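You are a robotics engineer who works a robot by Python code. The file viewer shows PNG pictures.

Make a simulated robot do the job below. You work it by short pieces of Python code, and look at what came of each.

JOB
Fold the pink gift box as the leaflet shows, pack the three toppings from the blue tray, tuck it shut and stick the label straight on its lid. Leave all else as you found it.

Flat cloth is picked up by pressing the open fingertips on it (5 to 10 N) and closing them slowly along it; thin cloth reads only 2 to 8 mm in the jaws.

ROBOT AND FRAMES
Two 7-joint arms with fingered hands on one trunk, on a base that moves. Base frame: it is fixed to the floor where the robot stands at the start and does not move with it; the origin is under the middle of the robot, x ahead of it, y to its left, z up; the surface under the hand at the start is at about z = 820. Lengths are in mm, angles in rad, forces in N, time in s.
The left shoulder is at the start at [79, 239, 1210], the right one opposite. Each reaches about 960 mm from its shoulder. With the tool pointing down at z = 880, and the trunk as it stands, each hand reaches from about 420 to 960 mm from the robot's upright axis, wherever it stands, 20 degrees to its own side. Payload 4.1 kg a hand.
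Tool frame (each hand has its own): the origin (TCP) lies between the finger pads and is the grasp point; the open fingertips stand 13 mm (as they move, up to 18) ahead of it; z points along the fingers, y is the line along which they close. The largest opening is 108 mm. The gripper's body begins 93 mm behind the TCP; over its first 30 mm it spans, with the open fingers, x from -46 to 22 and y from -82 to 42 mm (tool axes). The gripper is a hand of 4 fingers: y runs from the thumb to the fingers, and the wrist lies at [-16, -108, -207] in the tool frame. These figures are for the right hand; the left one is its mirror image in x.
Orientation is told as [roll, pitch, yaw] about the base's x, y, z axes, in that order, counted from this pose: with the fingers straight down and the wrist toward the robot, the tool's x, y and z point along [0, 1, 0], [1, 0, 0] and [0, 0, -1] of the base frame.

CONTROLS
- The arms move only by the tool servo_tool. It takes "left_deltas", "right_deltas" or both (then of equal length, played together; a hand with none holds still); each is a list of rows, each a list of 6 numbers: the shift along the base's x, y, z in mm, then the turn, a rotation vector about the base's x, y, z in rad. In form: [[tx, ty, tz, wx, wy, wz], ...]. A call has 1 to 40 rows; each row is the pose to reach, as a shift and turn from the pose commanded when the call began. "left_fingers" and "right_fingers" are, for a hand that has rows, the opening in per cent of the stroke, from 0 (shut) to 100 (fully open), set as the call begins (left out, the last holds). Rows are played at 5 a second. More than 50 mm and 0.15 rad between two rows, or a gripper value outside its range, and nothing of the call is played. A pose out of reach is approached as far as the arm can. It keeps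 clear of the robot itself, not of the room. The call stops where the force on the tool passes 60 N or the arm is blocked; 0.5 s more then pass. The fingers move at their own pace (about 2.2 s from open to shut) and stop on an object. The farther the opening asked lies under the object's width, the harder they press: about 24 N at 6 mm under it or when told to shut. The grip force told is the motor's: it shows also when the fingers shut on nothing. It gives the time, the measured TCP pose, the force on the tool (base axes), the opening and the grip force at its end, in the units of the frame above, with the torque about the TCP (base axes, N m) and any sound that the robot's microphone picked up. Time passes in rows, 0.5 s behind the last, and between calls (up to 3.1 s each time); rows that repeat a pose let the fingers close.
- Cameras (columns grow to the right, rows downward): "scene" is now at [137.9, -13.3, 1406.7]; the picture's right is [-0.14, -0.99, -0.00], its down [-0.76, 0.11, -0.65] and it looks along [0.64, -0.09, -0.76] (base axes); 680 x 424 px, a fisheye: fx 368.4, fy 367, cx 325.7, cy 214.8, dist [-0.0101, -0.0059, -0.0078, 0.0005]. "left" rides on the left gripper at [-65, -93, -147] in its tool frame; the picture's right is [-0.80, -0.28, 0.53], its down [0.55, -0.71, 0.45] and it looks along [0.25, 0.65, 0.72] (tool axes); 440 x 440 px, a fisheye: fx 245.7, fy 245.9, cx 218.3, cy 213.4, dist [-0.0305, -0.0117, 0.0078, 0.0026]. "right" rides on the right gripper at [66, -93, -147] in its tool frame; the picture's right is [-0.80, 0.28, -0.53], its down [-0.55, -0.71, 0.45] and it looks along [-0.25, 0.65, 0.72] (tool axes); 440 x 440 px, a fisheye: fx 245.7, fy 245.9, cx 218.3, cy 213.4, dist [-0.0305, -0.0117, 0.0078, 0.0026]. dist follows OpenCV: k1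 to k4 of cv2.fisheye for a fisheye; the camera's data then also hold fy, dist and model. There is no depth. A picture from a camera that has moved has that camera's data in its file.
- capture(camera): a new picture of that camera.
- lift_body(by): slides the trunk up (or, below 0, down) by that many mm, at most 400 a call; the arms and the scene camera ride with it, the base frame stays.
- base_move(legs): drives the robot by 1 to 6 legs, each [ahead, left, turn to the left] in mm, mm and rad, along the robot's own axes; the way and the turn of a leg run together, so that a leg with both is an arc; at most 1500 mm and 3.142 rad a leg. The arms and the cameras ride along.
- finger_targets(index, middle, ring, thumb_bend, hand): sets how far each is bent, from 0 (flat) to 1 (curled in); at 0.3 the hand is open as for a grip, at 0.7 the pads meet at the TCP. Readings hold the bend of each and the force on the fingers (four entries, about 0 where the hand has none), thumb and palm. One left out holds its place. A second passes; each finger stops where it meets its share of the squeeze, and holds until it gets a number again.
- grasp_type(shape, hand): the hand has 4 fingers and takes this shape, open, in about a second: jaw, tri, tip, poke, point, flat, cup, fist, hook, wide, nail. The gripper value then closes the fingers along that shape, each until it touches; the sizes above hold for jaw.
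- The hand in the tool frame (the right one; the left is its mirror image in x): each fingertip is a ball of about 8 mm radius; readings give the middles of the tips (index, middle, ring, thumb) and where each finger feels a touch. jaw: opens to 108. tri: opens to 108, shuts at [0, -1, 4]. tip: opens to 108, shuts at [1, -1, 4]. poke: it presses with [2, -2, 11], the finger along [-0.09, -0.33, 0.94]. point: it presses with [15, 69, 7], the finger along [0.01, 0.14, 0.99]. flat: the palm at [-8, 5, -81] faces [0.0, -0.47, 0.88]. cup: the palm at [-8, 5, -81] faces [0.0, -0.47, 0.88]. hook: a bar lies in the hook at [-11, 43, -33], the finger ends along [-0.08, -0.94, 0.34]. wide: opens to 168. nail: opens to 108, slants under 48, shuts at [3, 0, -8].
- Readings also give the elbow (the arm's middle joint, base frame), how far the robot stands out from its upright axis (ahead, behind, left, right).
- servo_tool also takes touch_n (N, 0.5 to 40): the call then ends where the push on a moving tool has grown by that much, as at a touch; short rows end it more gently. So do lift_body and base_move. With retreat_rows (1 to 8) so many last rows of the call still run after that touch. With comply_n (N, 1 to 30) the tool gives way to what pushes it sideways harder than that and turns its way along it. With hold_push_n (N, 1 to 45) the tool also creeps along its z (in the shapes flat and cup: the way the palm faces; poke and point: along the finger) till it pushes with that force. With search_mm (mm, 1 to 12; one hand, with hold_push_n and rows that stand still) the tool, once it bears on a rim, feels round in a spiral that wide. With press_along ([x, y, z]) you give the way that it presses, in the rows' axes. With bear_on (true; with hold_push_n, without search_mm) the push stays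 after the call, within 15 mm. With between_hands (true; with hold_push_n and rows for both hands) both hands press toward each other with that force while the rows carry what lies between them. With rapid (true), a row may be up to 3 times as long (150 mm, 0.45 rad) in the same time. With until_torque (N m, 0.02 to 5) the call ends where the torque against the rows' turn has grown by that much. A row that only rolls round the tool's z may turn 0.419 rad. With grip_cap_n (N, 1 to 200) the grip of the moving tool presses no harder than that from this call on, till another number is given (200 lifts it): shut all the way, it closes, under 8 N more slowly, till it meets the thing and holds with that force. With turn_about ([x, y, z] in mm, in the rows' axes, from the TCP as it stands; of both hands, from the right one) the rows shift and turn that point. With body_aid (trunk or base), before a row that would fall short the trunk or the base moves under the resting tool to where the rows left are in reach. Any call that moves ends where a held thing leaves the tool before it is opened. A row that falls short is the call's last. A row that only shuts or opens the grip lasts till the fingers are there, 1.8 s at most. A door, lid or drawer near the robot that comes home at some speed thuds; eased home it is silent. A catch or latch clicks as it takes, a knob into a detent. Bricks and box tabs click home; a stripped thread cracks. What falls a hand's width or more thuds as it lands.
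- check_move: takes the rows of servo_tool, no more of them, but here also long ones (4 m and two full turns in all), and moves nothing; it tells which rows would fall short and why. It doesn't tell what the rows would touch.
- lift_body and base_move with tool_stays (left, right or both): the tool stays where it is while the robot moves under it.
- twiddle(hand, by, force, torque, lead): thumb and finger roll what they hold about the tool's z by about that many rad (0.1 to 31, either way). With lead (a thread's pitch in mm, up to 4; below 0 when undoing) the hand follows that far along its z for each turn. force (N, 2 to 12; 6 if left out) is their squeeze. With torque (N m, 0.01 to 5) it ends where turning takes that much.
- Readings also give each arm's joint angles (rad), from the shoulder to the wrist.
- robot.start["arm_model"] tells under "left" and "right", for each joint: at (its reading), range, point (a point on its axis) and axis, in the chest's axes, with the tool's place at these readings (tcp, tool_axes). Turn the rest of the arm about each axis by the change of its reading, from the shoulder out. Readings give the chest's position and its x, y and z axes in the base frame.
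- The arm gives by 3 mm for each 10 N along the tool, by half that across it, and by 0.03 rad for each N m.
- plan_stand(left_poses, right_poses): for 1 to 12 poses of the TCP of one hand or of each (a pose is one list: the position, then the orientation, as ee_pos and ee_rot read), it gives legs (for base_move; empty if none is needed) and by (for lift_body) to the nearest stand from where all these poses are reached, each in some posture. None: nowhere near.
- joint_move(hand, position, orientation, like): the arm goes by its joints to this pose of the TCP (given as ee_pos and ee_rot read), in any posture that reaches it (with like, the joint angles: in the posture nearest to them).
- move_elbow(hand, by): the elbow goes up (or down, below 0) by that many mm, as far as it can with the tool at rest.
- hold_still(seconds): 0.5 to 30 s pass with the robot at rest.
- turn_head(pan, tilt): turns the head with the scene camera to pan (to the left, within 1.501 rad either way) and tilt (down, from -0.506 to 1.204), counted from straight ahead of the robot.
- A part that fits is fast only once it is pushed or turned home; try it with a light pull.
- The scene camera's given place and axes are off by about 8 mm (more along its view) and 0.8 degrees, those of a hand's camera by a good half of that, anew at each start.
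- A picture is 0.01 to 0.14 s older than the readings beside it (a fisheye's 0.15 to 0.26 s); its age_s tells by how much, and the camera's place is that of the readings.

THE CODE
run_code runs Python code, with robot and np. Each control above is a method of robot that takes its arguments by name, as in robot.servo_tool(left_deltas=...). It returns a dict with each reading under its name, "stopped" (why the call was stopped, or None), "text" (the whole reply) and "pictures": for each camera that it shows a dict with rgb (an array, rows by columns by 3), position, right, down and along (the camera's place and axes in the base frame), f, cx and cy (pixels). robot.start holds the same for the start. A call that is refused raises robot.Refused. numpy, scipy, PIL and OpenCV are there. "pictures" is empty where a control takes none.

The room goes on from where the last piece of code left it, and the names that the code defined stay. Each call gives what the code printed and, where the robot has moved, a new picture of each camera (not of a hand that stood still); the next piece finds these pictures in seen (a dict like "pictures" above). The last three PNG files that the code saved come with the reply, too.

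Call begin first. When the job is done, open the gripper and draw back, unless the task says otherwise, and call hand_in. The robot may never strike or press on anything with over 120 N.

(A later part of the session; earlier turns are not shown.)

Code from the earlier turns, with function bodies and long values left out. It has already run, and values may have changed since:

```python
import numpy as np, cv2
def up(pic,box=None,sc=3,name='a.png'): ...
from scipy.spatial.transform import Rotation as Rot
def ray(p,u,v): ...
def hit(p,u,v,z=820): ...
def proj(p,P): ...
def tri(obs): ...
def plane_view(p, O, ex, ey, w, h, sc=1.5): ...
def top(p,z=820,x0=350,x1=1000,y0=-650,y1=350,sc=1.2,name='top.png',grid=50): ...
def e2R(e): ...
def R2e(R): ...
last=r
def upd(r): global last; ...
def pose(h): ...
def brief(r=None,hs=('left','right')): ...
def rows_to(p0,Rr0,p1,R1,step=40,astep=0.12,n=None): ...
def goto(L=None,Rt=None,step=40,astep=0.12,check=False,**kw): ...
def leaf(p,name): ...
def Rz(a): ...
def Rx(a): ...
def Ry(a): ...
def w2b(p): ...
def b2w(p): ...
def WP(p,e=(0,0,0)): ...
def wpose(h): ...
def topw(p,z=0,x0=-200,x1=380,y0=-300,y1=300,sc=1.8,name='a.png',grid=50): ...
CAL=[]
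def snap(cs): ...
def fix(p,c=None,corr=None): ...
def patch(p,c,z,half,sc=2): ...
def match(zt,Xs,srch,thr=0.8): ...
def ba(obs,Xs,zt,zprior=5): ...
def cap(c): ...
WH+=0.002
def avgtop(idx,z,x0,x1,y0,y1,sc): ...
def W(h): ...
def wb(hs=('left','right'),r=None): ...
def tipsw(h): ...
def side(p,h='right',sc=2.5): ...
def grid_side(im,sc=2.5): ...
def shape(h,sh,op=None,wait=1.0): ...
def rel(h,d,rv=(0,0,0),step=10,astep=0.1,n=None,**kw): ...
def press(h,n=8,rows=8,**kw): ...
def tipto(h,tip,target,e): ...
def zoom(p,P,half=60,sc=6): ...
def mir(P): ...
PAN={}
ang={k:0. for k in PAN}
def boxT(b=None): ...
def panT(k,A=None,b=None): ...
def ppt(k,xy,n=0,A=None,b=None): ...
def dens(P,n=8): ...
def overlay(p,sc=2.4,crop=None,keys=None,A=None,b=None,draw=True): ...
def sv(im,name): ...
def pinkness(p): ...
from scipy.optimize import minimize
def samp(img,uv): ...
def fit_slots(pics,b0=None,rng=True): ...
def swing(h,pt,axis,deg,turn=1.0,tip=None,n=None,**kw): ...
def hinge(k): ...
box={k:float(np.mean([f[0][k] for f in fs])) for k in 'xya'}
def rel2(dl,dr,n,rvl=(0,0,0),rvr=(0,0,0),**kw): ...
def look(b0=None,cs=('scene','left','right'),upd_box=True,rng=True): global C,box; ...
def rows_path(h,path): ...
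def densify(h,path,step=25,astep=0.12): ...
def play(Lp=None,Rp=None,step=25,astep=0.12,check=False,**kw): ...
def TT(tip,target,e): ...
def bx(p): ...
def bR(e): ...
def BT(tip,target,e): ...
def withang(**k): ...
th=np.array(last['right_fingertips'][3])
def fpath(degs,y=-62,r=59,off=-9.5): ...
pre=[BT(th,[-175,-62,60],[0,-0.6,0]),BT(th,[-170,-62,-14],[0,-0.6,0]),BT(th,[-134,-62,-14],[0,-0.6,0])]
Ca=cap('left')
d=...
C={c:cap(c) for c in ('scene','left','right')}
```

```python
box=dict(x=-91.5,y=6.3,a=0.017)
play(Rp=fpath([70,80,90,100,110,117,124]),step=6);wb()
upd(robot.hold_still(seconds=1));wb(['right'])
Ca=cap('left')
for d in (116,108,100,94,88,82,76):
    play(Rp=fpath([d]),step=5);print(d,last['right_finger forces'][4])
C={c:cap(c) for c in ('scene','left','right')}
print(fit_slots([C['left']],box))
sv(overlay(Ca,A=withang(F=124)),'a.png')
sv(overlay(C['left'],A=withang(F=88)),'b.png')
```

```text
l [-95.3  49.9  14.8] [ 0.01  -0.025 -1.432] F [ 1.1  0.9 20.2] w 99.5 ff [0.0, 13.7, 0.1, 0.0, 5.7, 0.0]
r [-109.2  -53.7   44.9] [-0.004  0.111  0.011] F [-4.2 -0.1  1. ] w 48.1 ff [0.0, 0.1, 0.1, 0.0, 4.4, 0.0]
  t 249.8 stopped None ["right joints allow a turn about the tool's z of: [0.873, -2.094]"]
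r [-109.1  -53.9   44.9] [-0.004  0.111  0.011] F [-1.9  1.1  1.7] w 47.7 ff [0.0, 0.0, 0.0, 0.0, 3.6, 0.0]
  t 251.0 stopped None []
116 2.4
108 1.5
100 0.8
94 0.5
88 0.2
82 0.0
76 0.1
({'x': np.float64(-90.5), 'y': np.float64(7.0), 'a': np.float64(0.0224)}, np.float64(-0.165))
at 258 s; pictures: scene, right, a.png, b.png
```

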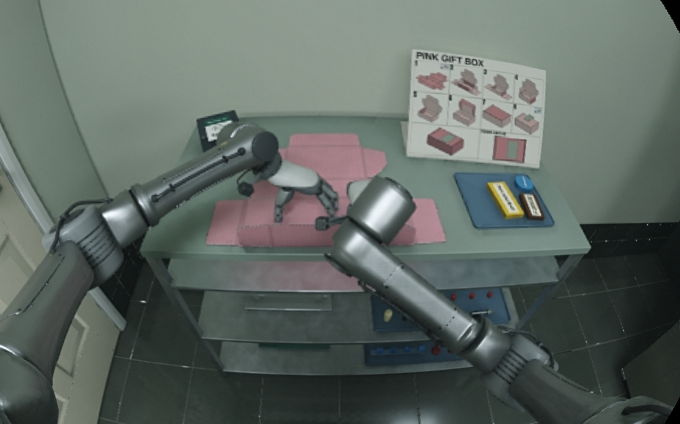

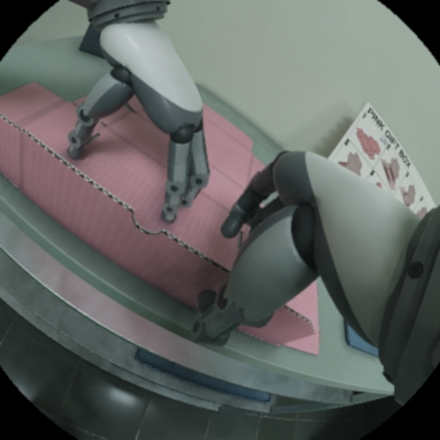

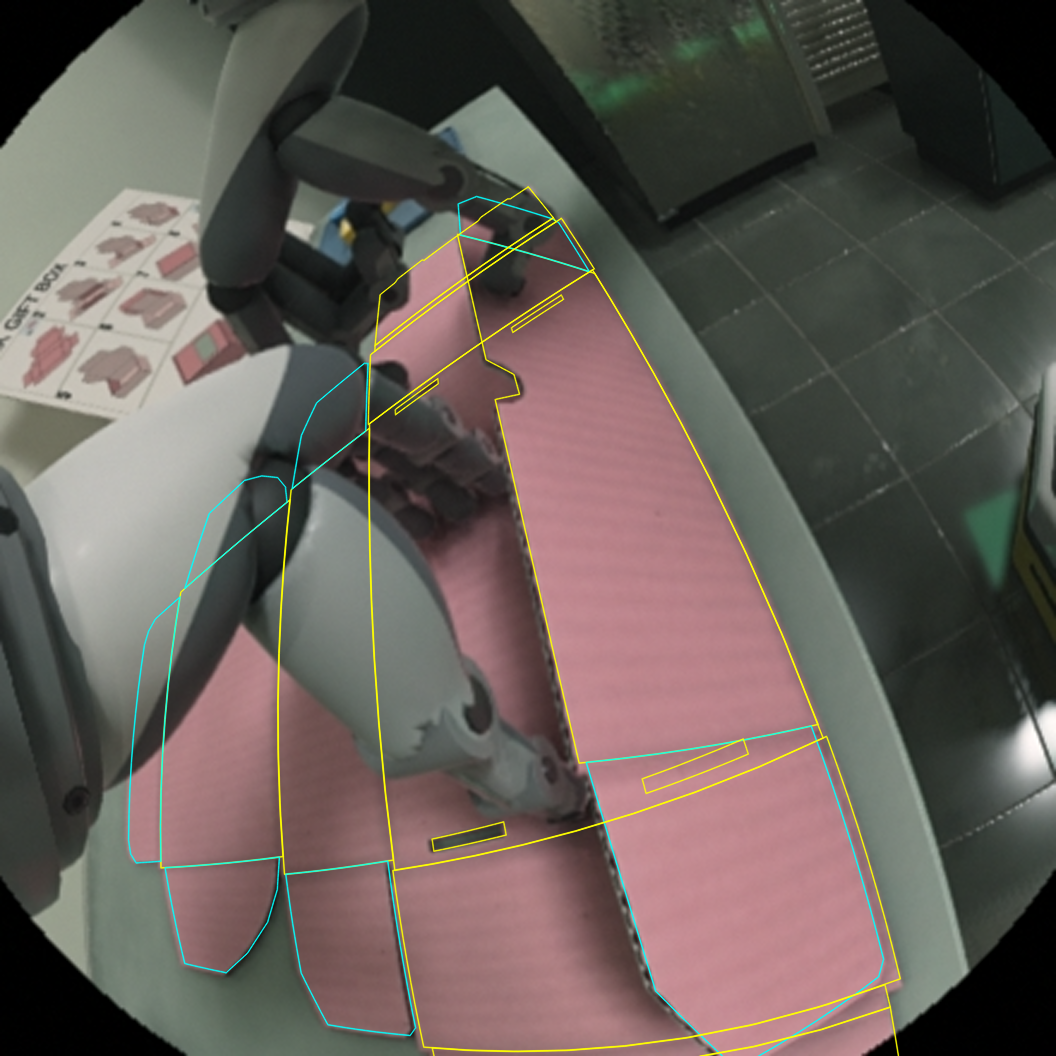

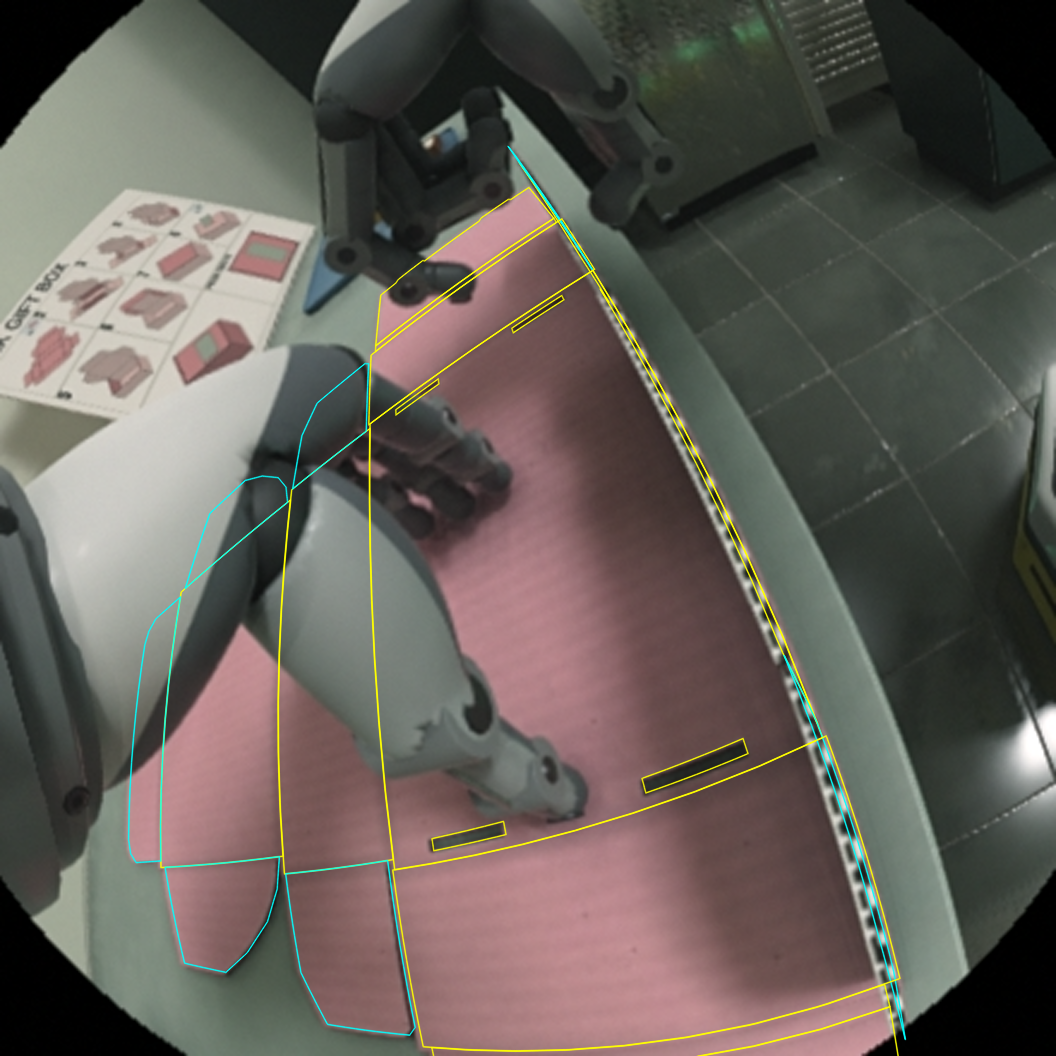

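```python
ang['F']=90
rel('right',[-10,0,70],step=20); rel('left',[0,0,110],step=25)
play(Lp=[TT([0,0,0],[-110,170,150],[0,0,-0.5])],Rp=[TT([0,0,0],[-130,-150,150],[0,0,0.4])],step=40)
shape('right','jaw',45); look(box)
def mkR(z,y):
    z=np.array(z,float);z/=np.linalg.norm(z); y=np.array(y,float); y-=z*(y@z); y/=np.linalg.norm(y)
    return np.stack([np.cross(y,z),y,z],1)
inc=np.radians(27)
Rup=mkR([0,-np.cos(inc),-np.sin(inc)],[0,0,-1])
ft=np.array([10,41,4.])
for yw in (0,0.3,0.6):
  Ru=Rz(yw)@Rup
  pa=[BT(ft,[218,200,150],Ru),BT(ft,[218,195,12],Ru),BT(ft,[218,100,12],Ru)]
  print(yw,play(Lp=pa,check=True,step=150,astep=0.4))
topw(C['scene'],0,80,380,150,450,3,'a.png',grid=20)
topw(C['left'],0,80,380,150,450,3,'b.png',grid=20);
```

```text
[('scene', {'x': -96.9, 'y': 5.1, 'a': 0.0161}, -0.04), ('left', {'x': -92.3, 'y': 6.3, 'a': 0.0234}, -0.111), ('right', {'x': -95.0, 'y': 5.4, 'a': 0.0201}, -0.128)]
{'x': -95.0, 'y': 5.4, 'a': 0.0201}
0 left hand would fall short: row 4, 5, 6, 7, 8 (row 4: the arm is stretched; short by 14.0 mm and 0.122 rad; no clear posture reaches the last pose from here; it does with the base 200.0 mm ahead and 0.0 to the left; with body_aid the robot looks for a place from which the rows are in reach)
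0.3 left hand would fall short: row 5, 6, 7, 8, 9 (row 5: the arm is stretched; short by 5.0 mm and 0.035 rad; no clear posture reaches the last pose from here; it does with the base 200.0 mm ahead and 0.0 to the left; with body_aid the robot looks for a place from which the rows are in reach)
0.6 left hand would fall short: row 6, 7, 8, 9 (row 6: the arm is stretched; short by 7.0 mm and 0.07 rad; no clear posture reaches the last pose from here; it does with the base 100.0 mm ahead and 0.0 to the left and the trunk moved by -150.0; with body_aid the robot looks for a place from which the rows are in reach)
at 270 s; pictures: scene, right, left, a.png, b.png
```

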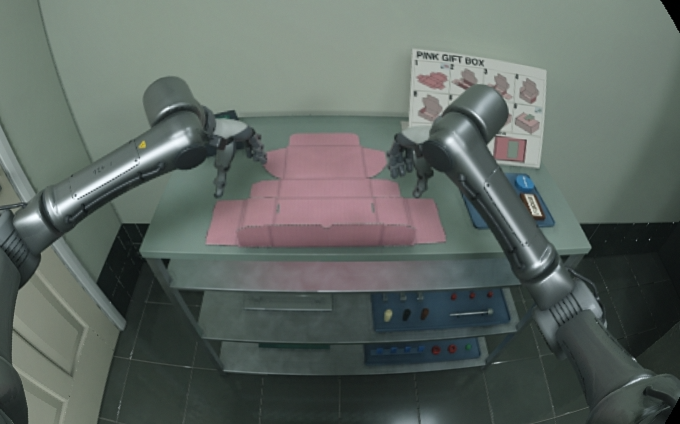

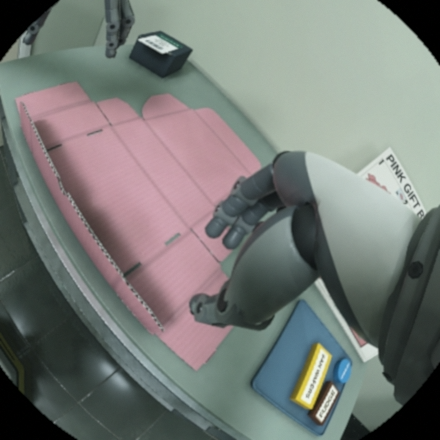

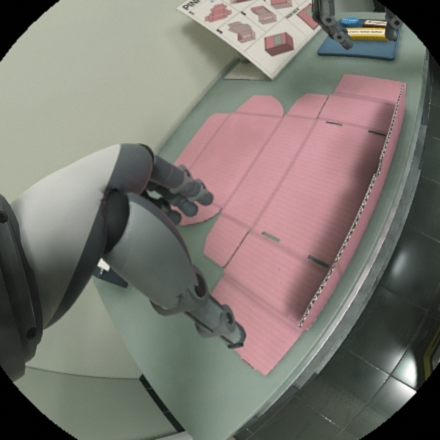

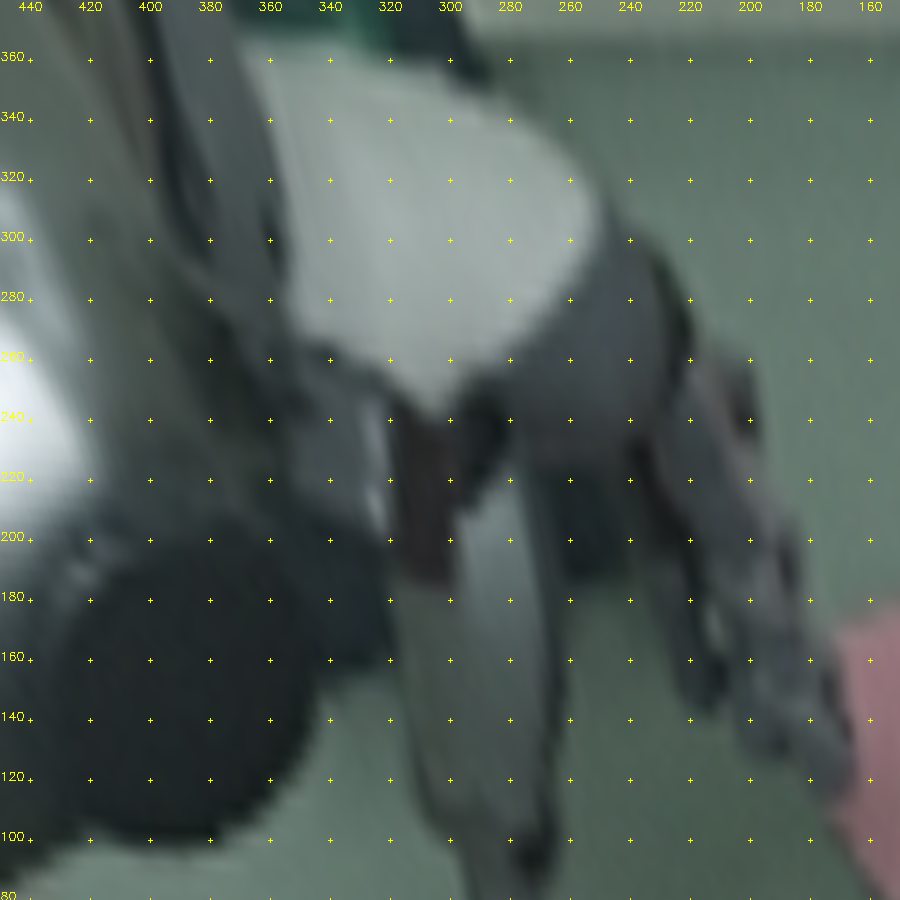

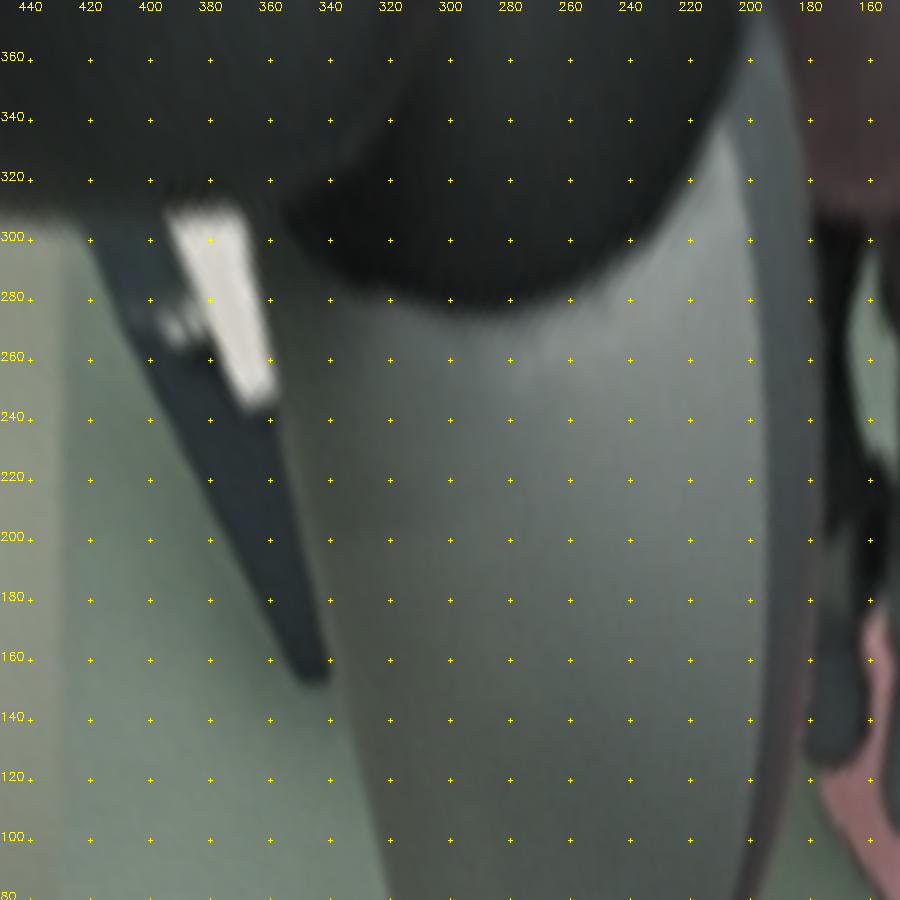

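```python
box=dict(x=-93.5,y=5.8,a=0.02)
def P6(T): p,Rm=WP(*T); return list(p)+list(R2e(Rm))
Ru=Rz(0.35)@Rup
def lidgrip(b,l,xf=218,yf=100,Ru=Ru):
    A=withang(B=b,lid=l)
    return TT(ft,ppt('lid',[xf,yf],-10,A),Rz(box['a'])@Ry(-np.radians(b+l)*0.8)@Ru)
LP=[BT(ft,[190,195,12],Ru),BT(ft,[218,100,12],Ru),lidgrip(40,15),lidgrip(80,15),lidgrip(125,15)]
RP=[BT([0,0,0],[-74.5,25,50],[0,0,0.0]),BT([0,0,0],[-42,25,171],[0,0.3,0]),BT([0,0,0],[-5,-10,15],[0,0,1.2]),BT([0,0,0],[0,-240,15],[0,0,0.2])]
r=robot.plan_stand(left_poses=[P6(t) for t in LP],right_poses=[P6(t) for t in RP]);print(r['text'])
```

```text
legs: [[225.0, 0.0, 0.0]]
by: 0.0
at 270 s; pictures: scene
```

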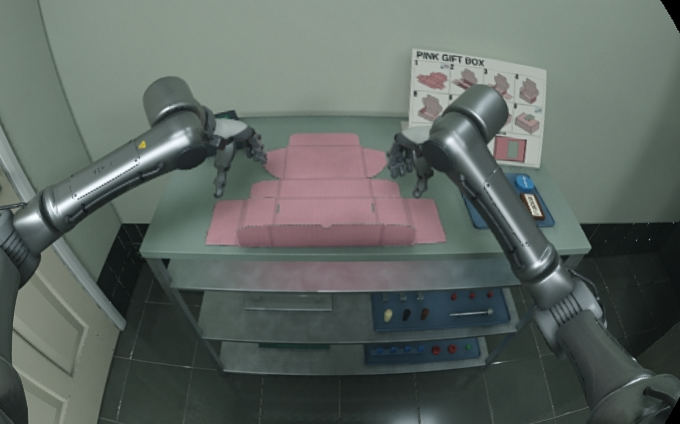

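```python
upd(robot.base_move(legs=[[200,0,0]],tool_stays='both'));wb();print(b2w([*last['robot x, y, heading'][:2],820]),last['robot x, y, heading'],last['chest position'])
upd(robot.turn_head(pan=0,tilt=0.95))
print(play(Lp=[BT(ft,[190,195,150],Ru)]+LP,check=True,step=150,astep=0.4))
print(play(Rp=RP,check=True,step=150,astep=0.4))
```

```text
l [-110.7  170.9  149.4] [ 0.002  0.002 -0.5  ] F [ 0.3 -0.   0. ] w 104.9 ff [0.0, 0.0, 0.0, 0.1, 0.1, 0.0]
r [-132.2 -149.1  149.9] [ 0.001 -0.002  0.406] F [-0.  -0.1  0.5] w 49.7 ff [0.0, 0.1, 0.0, 0.0, 0.1, 0.1]
  t 274.5 stopped None ['cut short: leg 1']
[-649.46578287   10.89420519    0.        ] [116.9, -424.2, 0.379] [123.3, -422.1, 1208.7]
every row is in reach
every row is in reach
at 276 s; pictures: scene
```

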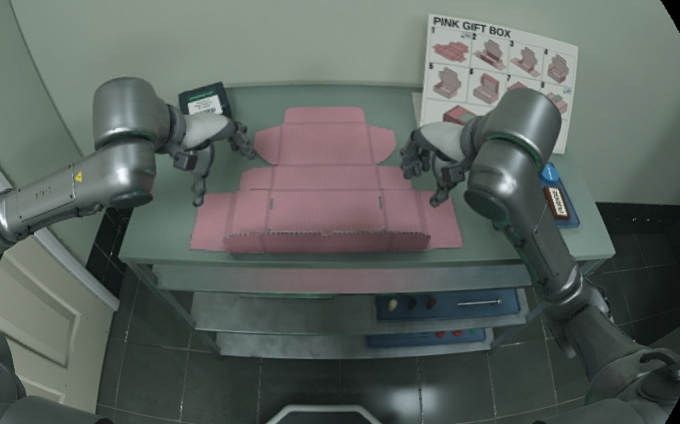

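```python
play(Lp=[BT(ft,[190,200,130],Ru)],step=30,left_fingers=60);wb(['left']);print(last['left_joint angles'],b2w(last['left_elbow']),last['left_fingertips'])
play(Rp=[BT([0,0,0],[-74.5,20,110],[0,0,0.0])],step=30);wb(['right']);print(last['right_joint angles'],b2w(last['right_elbow']))
```

```text
l [107.7 198.3 167.8] [0.015 1.096 1.953] F [-0.1 -0.3  0. ] w 65.4 ff [0.0, 0.0, 0.0, 0.1, 0.0, 0.1]
  t 281.0 stopped None ["left joints allow a turn about the tool's z of: [3.84, -0.698]"]
[0.892, 0.688, -0.44, 1.541, 1.272, -1.641, 2.648] [-262.2519806   434.71141972  242.        ] [[-7.6, 40.0, 4.2], [10.0, 40.9, 4.6], [27.3, 40.9, -0.3], [4.6, -40.0, 2.9]]
r [-168.7   26.1  109.2] [-0.002 -0.002  0.02 ] F [ 1.4 -0.8 -0.8] w 49.7 ff [0.0, 0.0, 0.0, 0.0, 0.0, 0.1]
  t 283.0 stopped None ["right joints allow a turn about the tool's z of: [0.0, -4.887]"]
[0.948, 0.424, -1.241, 2.335, 0.412, -2.021, 1.669] [-239.00855486 -310.36991353  196.7       ]
at 283 s; pictures: scene, right, left
```

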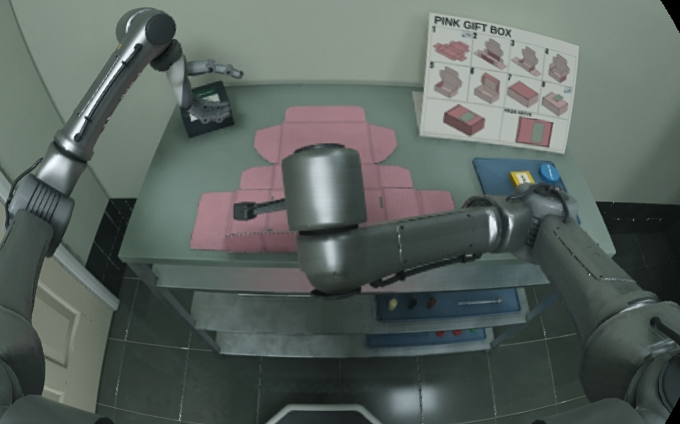

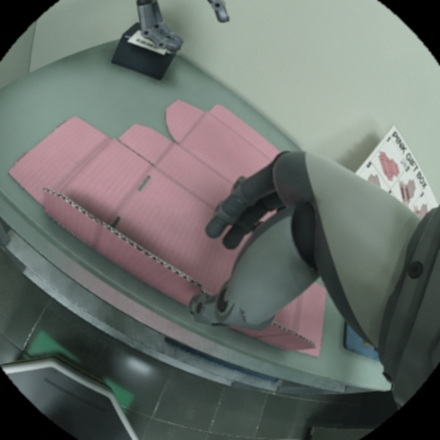

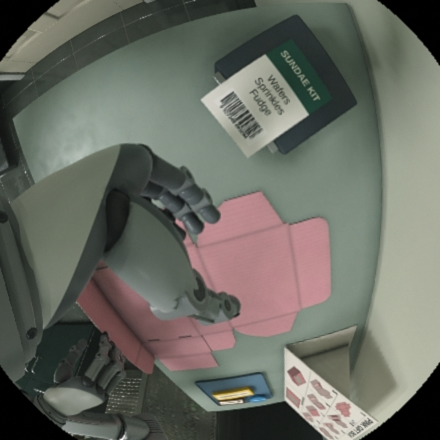

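```python
DL=cap('left'); DR=cap('right')
def crop(p,box_,sc):
    im=p['rgb'][box_[1]:box_[3],box_[0]:box_[2]]
    im=cv2.resize(im,None,fx=sc,fy=sc,interpolation=cv2.INTER_CUBIC).copy()
    st=10 if box_[2]-box_[0]<=130 else 20
    for u in range(int(np.ceil(box_[0]/st))*st,box_[2],st):
        c=int((u-box_[0]+0.5)*sc); cv2.line(im,(c,0),(c,6),(255,255,0)); cv2.putText(im,str(u),(c-12,18),0,0.4,(255,255,0),1)
        for v in range(int(np.ceil(box_[1]/st))*st,box_[3],st):
            r_=int((v-box_[1]+0.5)*sc); cv2.circle(im,(c,r_),1,(255,255,0),-1)
    for v in range(int(np.ceil(box_[1]/st))*st,box_[3],st):
        r_=int((v-box_[1]+0.5)*sc); cv2.putText(im,str(v),(0,r_+4),0,0.4,(255,255,0),1)
    return im
sv(crop(DL,(190,0,370,180),5),'a.png')
sv(crop(fix(CAL[10]),(190,120,300,230),8),'b.png')
sv(crop(fix(CAL[9]),(170,110,260,200),9),'c.png')
```

```text
at 283 s; pictures: a.png, b.png, c.png
```

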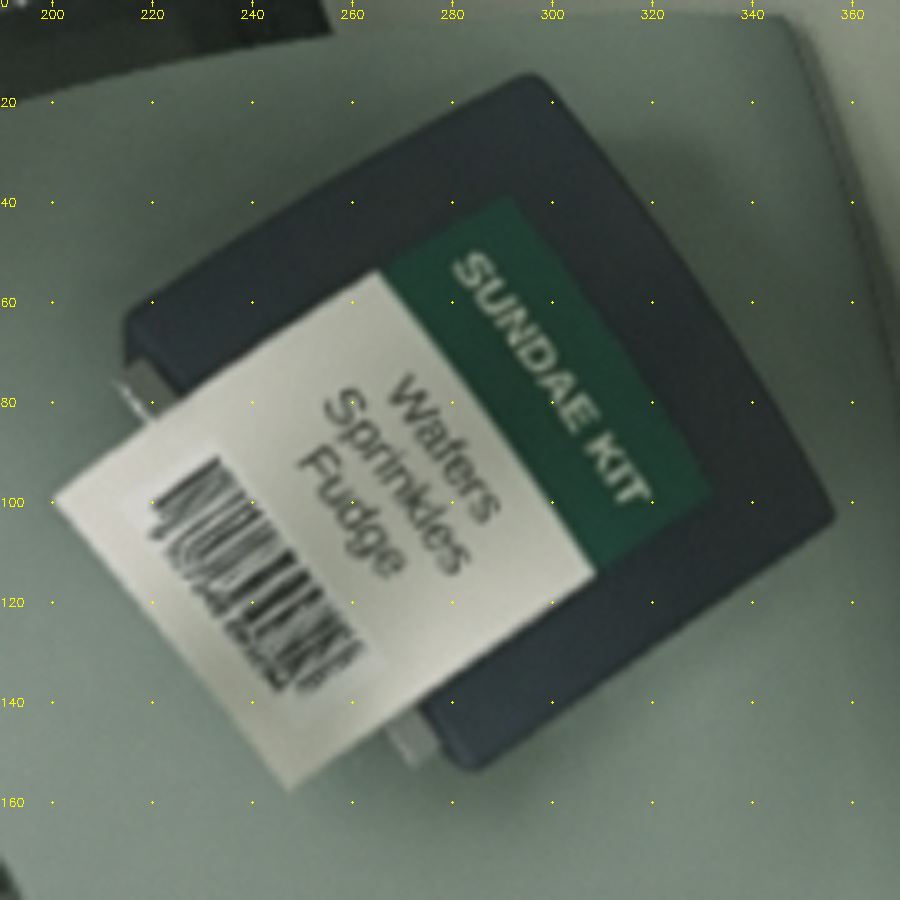

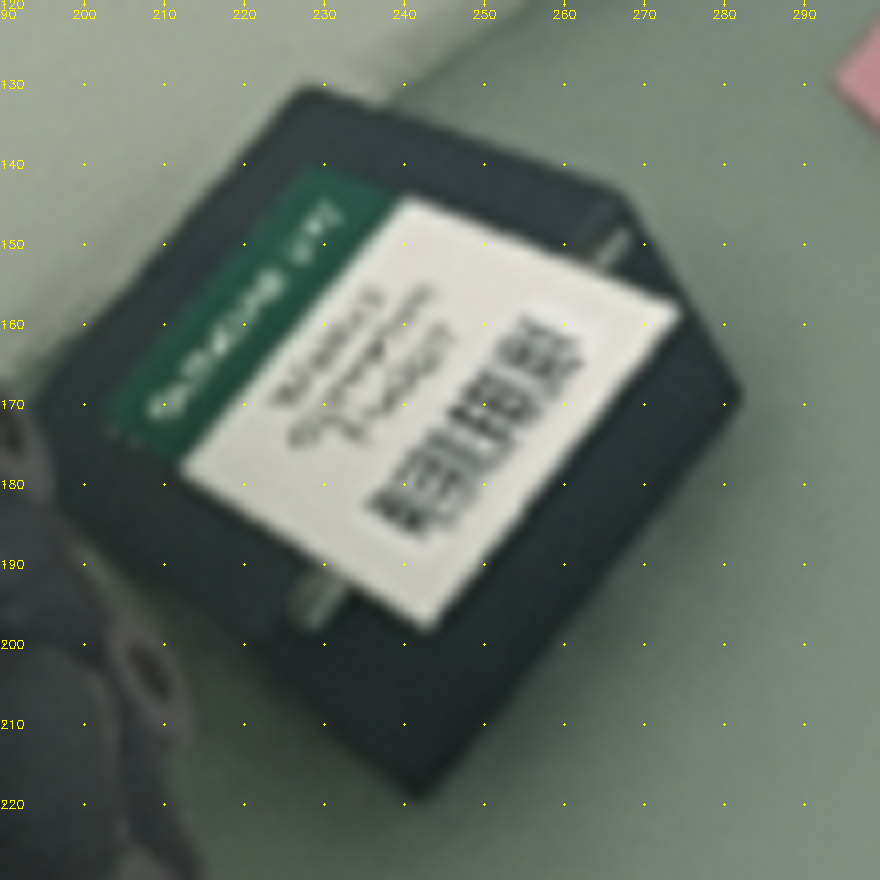

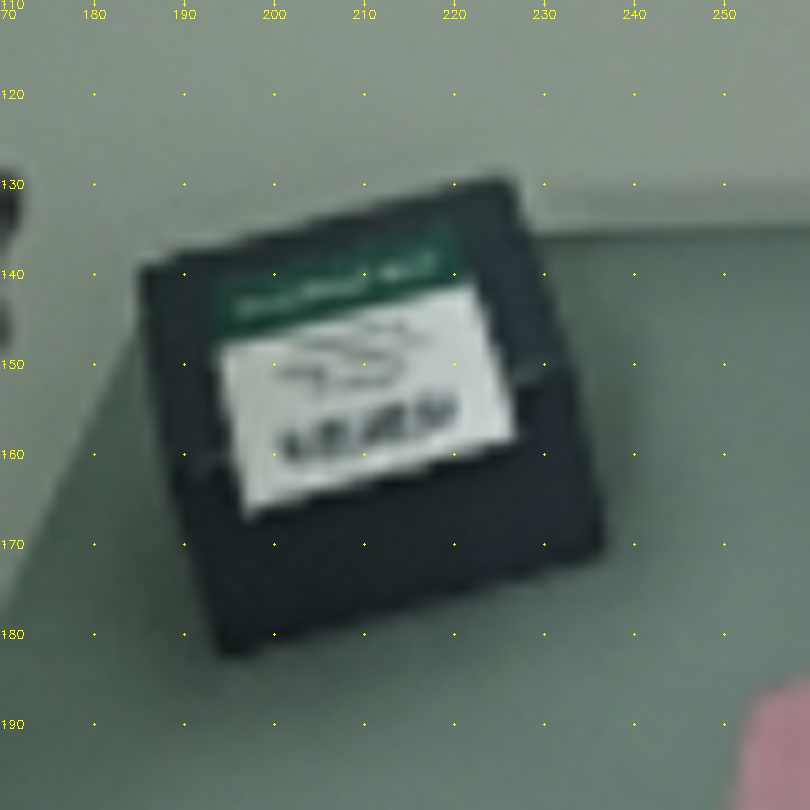

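```python
c10,c9=fix(CAL[10]),fix(CAL[9])
def triw(*o): X,r_=tri(o); return np.round(b2w(X),1),[tuple(map(float,x)) for x in r_]
LB={}
for n,o in dict(FL=[(DL,200.2,99.3),(c10,242.7,198.7),(c9,196.8,167.3)],FR=[(DL,247.3,158.2),(c10,275,158.2),(c9,227.3,158.5)],
 ML=[(DL,264.8,53.3),(c10,211.8,178.2),(c9,193.4,148.3)],MR=[(DL,308.9,114.4),(c10,240.2,143.8),(c9,222,140.8)],
 BL=[(DL,291.5,38.7),(c10,202.5,173)],BR=[(DL,331.8,97.8),(c10,228.8,139.8)],DFR=[(DL,284,154),(c10,267,143)],DBR=[(DL,357,102.5),(c10,227.5,129.8),(c9,226.5,129.2)]).items():
    LB[n],r_=triw(*o); print(n,LB[n],r_)
```

```text
FL [127.3 315.3  70.4] [(-1.3, -2.0), (0.6, 1.1), (1.1, -0.9)]
FR [155.6 242.4  73.1] [(-1.5, -1.3), (-0.1, 0.8), (1.1, -0.8)]
ML [202.6 345.3  73.8] [(-1.2, -1.3), (-0.2, 0.8), (1.0, -0.5)]
MR [230.6 272.9  75.4] [(-1.4, -1.1), (-0.2, 0.6), (0.8, -0.7)]
BL [238.5 357.5  67.6] [(-0.2, -0.6), (0.3, -0.2)]
BR [264.  284.8  73.5] [(0.0, 0.0), (-0.0, 0.0)]
DFR [196.  235.3  72.8] [(-0.1, -0.2), (0.1, -0.1)]
DBR [297.  276.5  69.9] [(-1.2, -0.9), (0.1, 0.6), (0.6, -0.9)]
at 283 s; pictures: none, as the robot has not moved
```

```python
play(Rp=[BT([0,0,0],[-74.5,20,54],[0,0,0.0])],step=15)
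upd(robot.servo_tool(right_deltas=[[0]*6]*8,right_fingers=0,grip_cap_n=14));wb(['right']);print(last['right_fingertips'],last['right_grasp_force'])
piv=bx([355,0,0]); axy=Rz(box['a'])@[0,1,0]
swing('right',piv,axy,9,turn=1.1,n=8);wb(['right'])
```

```text
r [-168.2   23.3   55.4] [-0.001 -0.004  0.022] F [-0.9  0.6  0.3] w 0.5 ff [5.5, 4.8, 2.6, 0.0, 12.7, 0.1]
  t 288.3 stopped None ["right joints allow a turn about the tool's z of: [0.175, -4.887]"]
[[8.3, 3.1, 3.1], [-10.1, 4.2, 3.1], [-27.0, 2.0, 0.4], [1.2, -9.9, 3.1]] 14.2
r [-154.    25.3  121. ] [0.003 0.173 0.016] F [-0.3  0.8 -0.8] w 1.4 ff [4.6, 4.6, 2.2, 0.1, 11.3, 0.0]
  t 291.1 stopped None ["right joints allow a turn about the tool's z of: [1.222, -4.712]"]
at 291 s; pictures: scene, right
```

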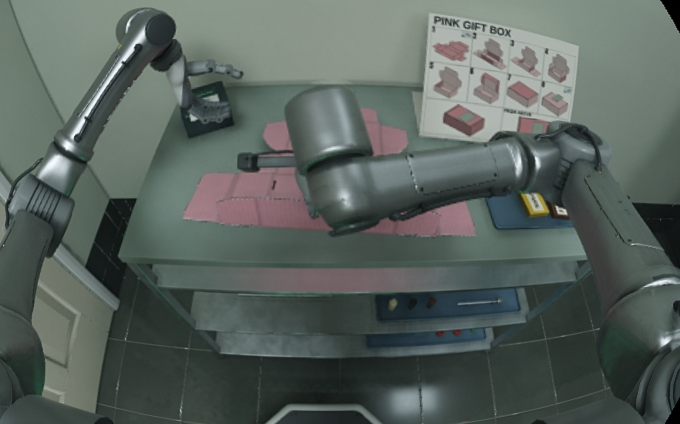

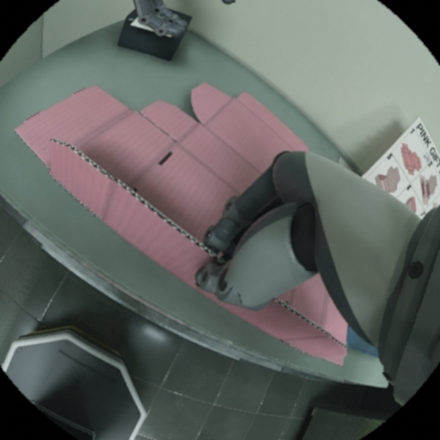

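```python
def free_edges(k):
    P=np.array(PAN[k][2],float); E=[]; c=P.mean(0)
    hs=[PAN[k][1]] if PAN[k][1] else []
    hs+=[v[1] for v in PAN.values() if v[0]==k]
    for a,b in zip(P,np.roll(P,-1,0)):
        onh=False
        for o,ax in hs:
            nn=np.array([-ax[1],ax[0]])
            if abs((a-o)@nn)<0.6 and abs((b-o)@nn)<0.6: onh=True
        if onh: continue
        L=np.linalg.norm(b-a); n=max(1,int(L/7)); t=(b-a)/L; nn=np.array([t[1],-t[0]])
        if nn@((a+b)/2-c)<0: nn=-nn
        for i in range(n): E.append(np.r_[a+(b-a)*(i+.5)/n,t,nn])
    return np.array(E).reshape(-1,6)
EDG={k:free_edges(k) for k in PAN}
def pinkm(p,sig):
    g=np.log(p['rgb'].astype(np.float32)+6); d=g[...,0]-g[...,1]
    return cv2.GaussianBlur(np.clip((d-0.0)/0.17,0,1),(0,0),sig)
def fit(pics,bk=(),ak=(),b0=None,A0=None,keys=None,sigs=(5,2.5,1.0),verbose=True):
    b=dict(b0 or box);A=dict(A0 or ang); keys=[k for k in (keys or PAN) if len(EDG[k])]
    scl=np.array([1 if k in 'xyz' else 0.006 for k in bk]+[0.8]*len(ak))
    v=np.array([b.get(k,0) for k in bk]+[A[k] for k in ak],float)/scl
    def un(v):
        v=v*scl; bb=dict(b);bb.update(zip(bk,map(float,v)));AA=dict(A);AA.update(zip(ak,map(float,v[len(bk):]))); return bb,AA
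    for sg in sigs:
        ims=[pinkm(p,sg) for p in pics]
        def f(v):
            bb,AA=un(v); P0_=[];P1=[];P2=[]
            for k in keys:
                E=EDG[k];T=panT(k,AA,bb); M=T[:3,:2]
                q=E[:,:2]@M.T+T[:3,3]; P0_.append(q);P1.append(q+E[:,2:4]@M.T);P2.append(q+E[:,4:6]@M.T)
            Q=w2b(np.stack([np.vstack(P0_),np.vstack(P1),np.vstack(P2)])); s_=0
            for p,im in zip(pics,ims):
                u=proj(p,Q); t=u[1]-u[0]; n=np.stack([t[:,1],-t[:,0]],1); n/=np.linalg.norm(n,axis=1)[:,None]+1e-9
                n*=np.sign(((u[2]-u[0])*n).sum(1))[:,None]
                s_+=np.clip(samp(im,u[0]-n*sg)-samp(im,u[0]+n*sg),0,1).mean()
            return -s_
        o=minimize(f,v,method='Powell',options=dict(xtol=0.05,ftol=1e-4,direc=np.eye(len(v))*sg*0.5,maxiter=12)) if False else minimize(f,v,method='Nelder-Mead',options=dict(initial_simplex=v+np.vstack([np.zeros(len(v)),np.eye(len(v))*sg*1.2]),xatol=0.1,fatol=1e-4,adaptive=True,maxfev=250*len(v)))
        v=o.x
    bb,AA=un(v)
    if verbose: print({k:round(bb[k],3) for k in bb},{k:round(AA[k],1) for k in ak},round(o.fun,3))
    return bb,AA
def caps(cs=('scene','left','right')):
    global C
    C={c:cap(c) for c in cs}; return list(C.values())
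ps=caps()
b1,A1_=fit(ps,('x','y','a','z','pitch','roll'),('F','B','lid'),dict(x=-88,y=0,a=-0.02,z=50,pitch=0.2,roll=0.08),withang(B=4,lid=4))
sv(overlay(C['scene'],2.5,(130,70,530,280),A=A1_,b=b1),'a.png');sv(overlay(C['right'],A=A1_,b=b1),'b.png');sv(overlay(C['left'],A=A1_,b=b1),'c.png')
print(ppt('wL',[[210,166],[262,166],[163,136]],0,A1_,b1))
```

```text
{'x': -90.608, 'y': 1.939, 'a': -0.076, 'z': 52.125, 'pitch': 0.184, 'roll': -0.018} {'F': 84.4, 'B': 1.7, 'lid': 1.0} -0.833
[[128.16917143 151.80573208  17.36001649]
 [179.54027277 147.93337445  10.28790268]
 [ 79.55542839 125.38990212  24.28157091]]
at 291 s; pictures: a.png, b.png, c.png
```

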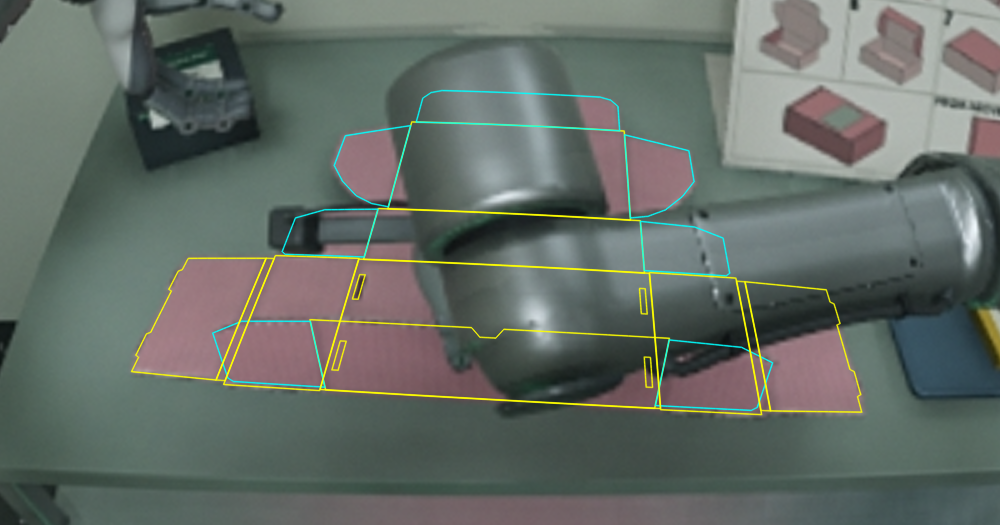

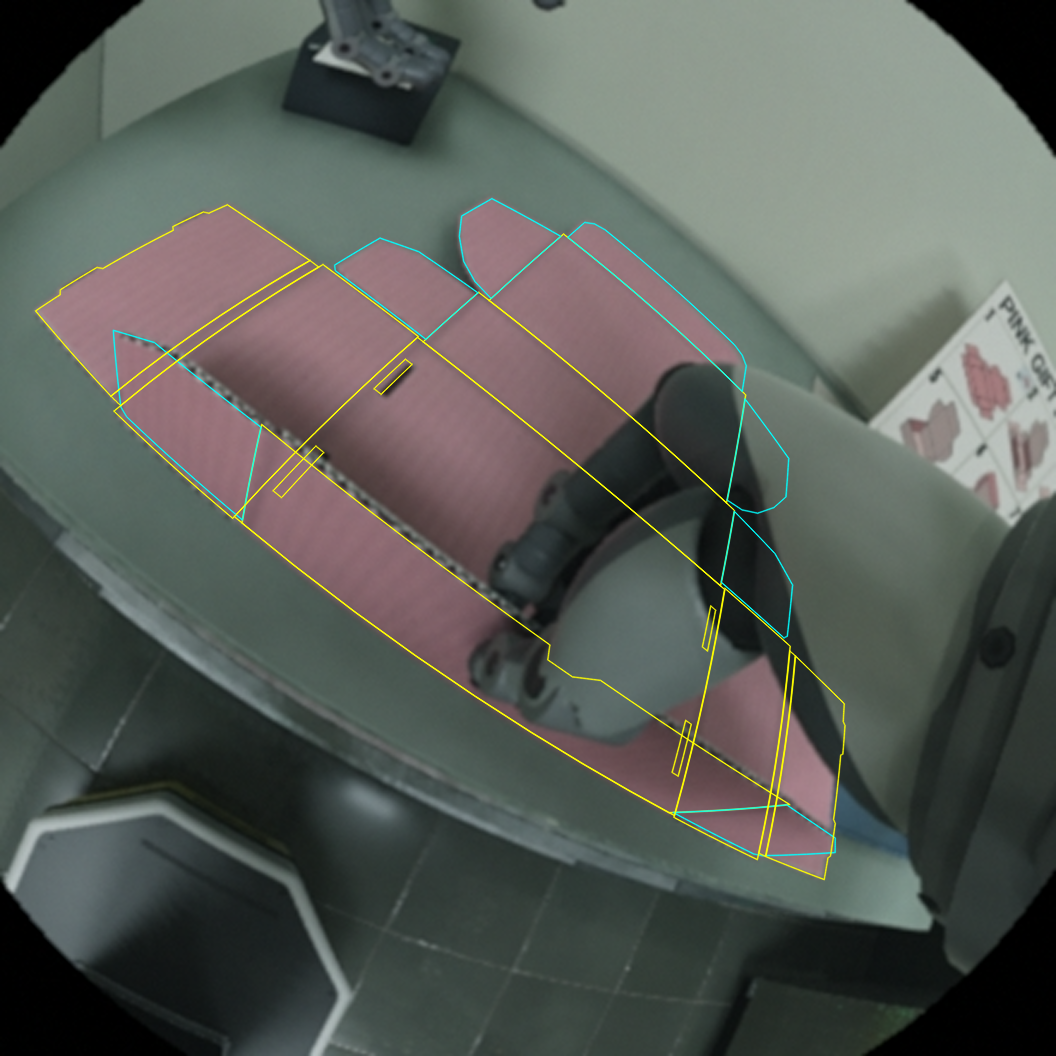

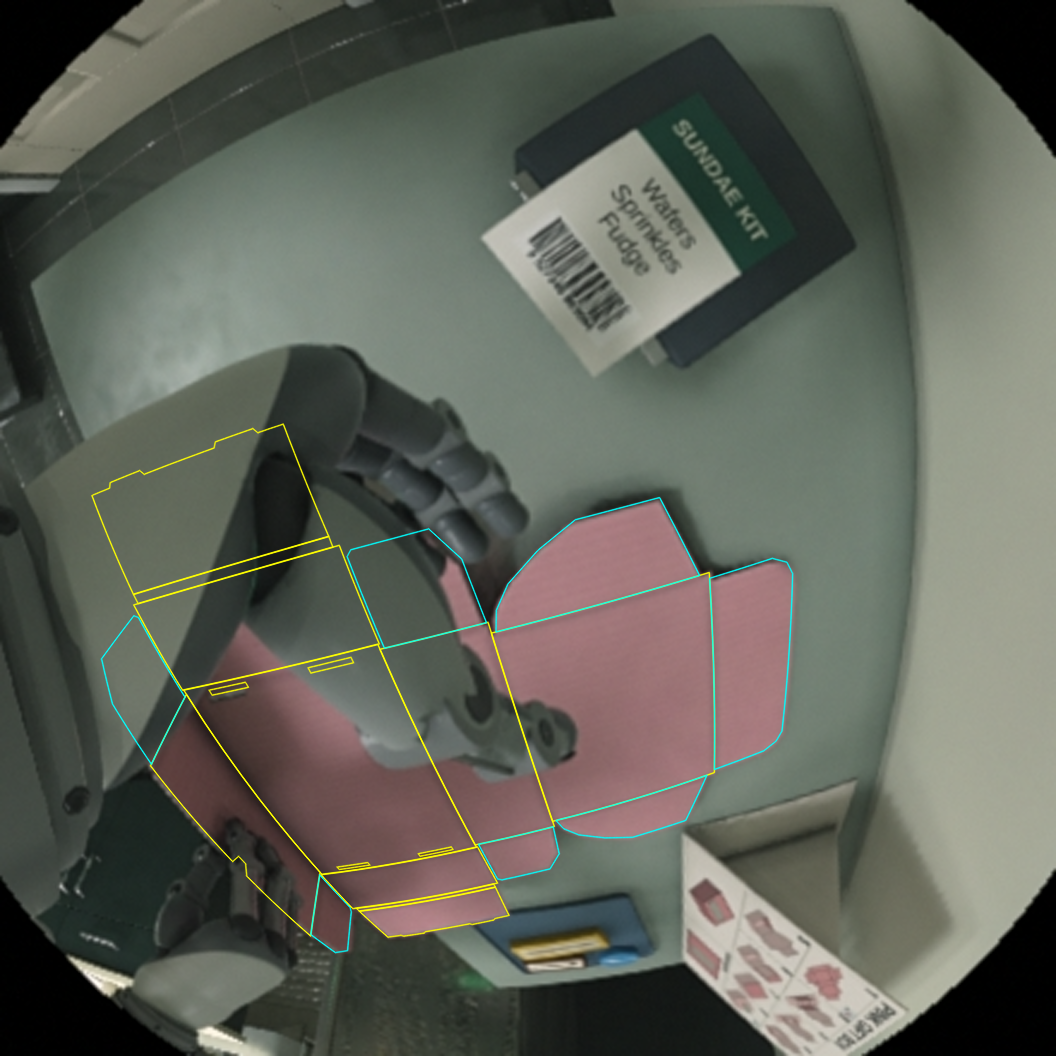

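```python
rel('right',[0,-8,0],rv=[0,0,0.085],n=6)
swing('right',piv,axy,9,turn=1.0,n=8);wb(['right'])
ps=caps()
b1,A1_=fit(ps,('x','y','a','z','pitch','roll'),('F','B','lid'),dict(x=-75,y=0,a=0.01,z=105,pitch=0.34,roll=0),withang(F=85,B=2,lid=1))
sv(overlay(C['left'],A=A1_,b=b1),'c.png')
print(ppt('wL',[[185,153],[210,166],[262,166],[163,136]],0,A1_,b1));print(ppt('eBL',[[128,183],[141,160]],0,A1_,b1));print(ppt('IL',[[70,195],[68,264]],0,A1_,b1))
```

```text
r [-130.4   15.4  183.6] [0.019 0.327 0.112] F [ 0.4 -0.1 -0.3] w 1.4 ff [6.0, 4.0, 1.2, 0.0, 11.0, 0.1]
  t 294.9 stopped None ["right joints allow a turn about the tool's z of: [2.269, -4.189]"]
{'x': -78.754, 'y': -6.981, 'a': -0.058, 'z': 106.138, 'pitch': 0.348, 'roll': -0.042} {'F': 85.3, 'B': 2.2, 'lid': 2.0} -0.865
[[103.25340923 135.8808652   43.8395882 ]
 [127.84369499 147.55012539  36.54944329]
 [177.81989382 144.82829742  22.44372803]
 [ 81.37305276 120.0613976   50.4724191 ]]
[[ 49.9470211  168.82831616  58.70678265]
 [ 61.31041693 145.17555866  55.6375323 ]]
[[ -4.62149549 183.89909112  76.1078399 ]
 [ -3.50852564 252.88963936  74.0915186 ]]
at 295 s; pictures: scene, right, c.png
```

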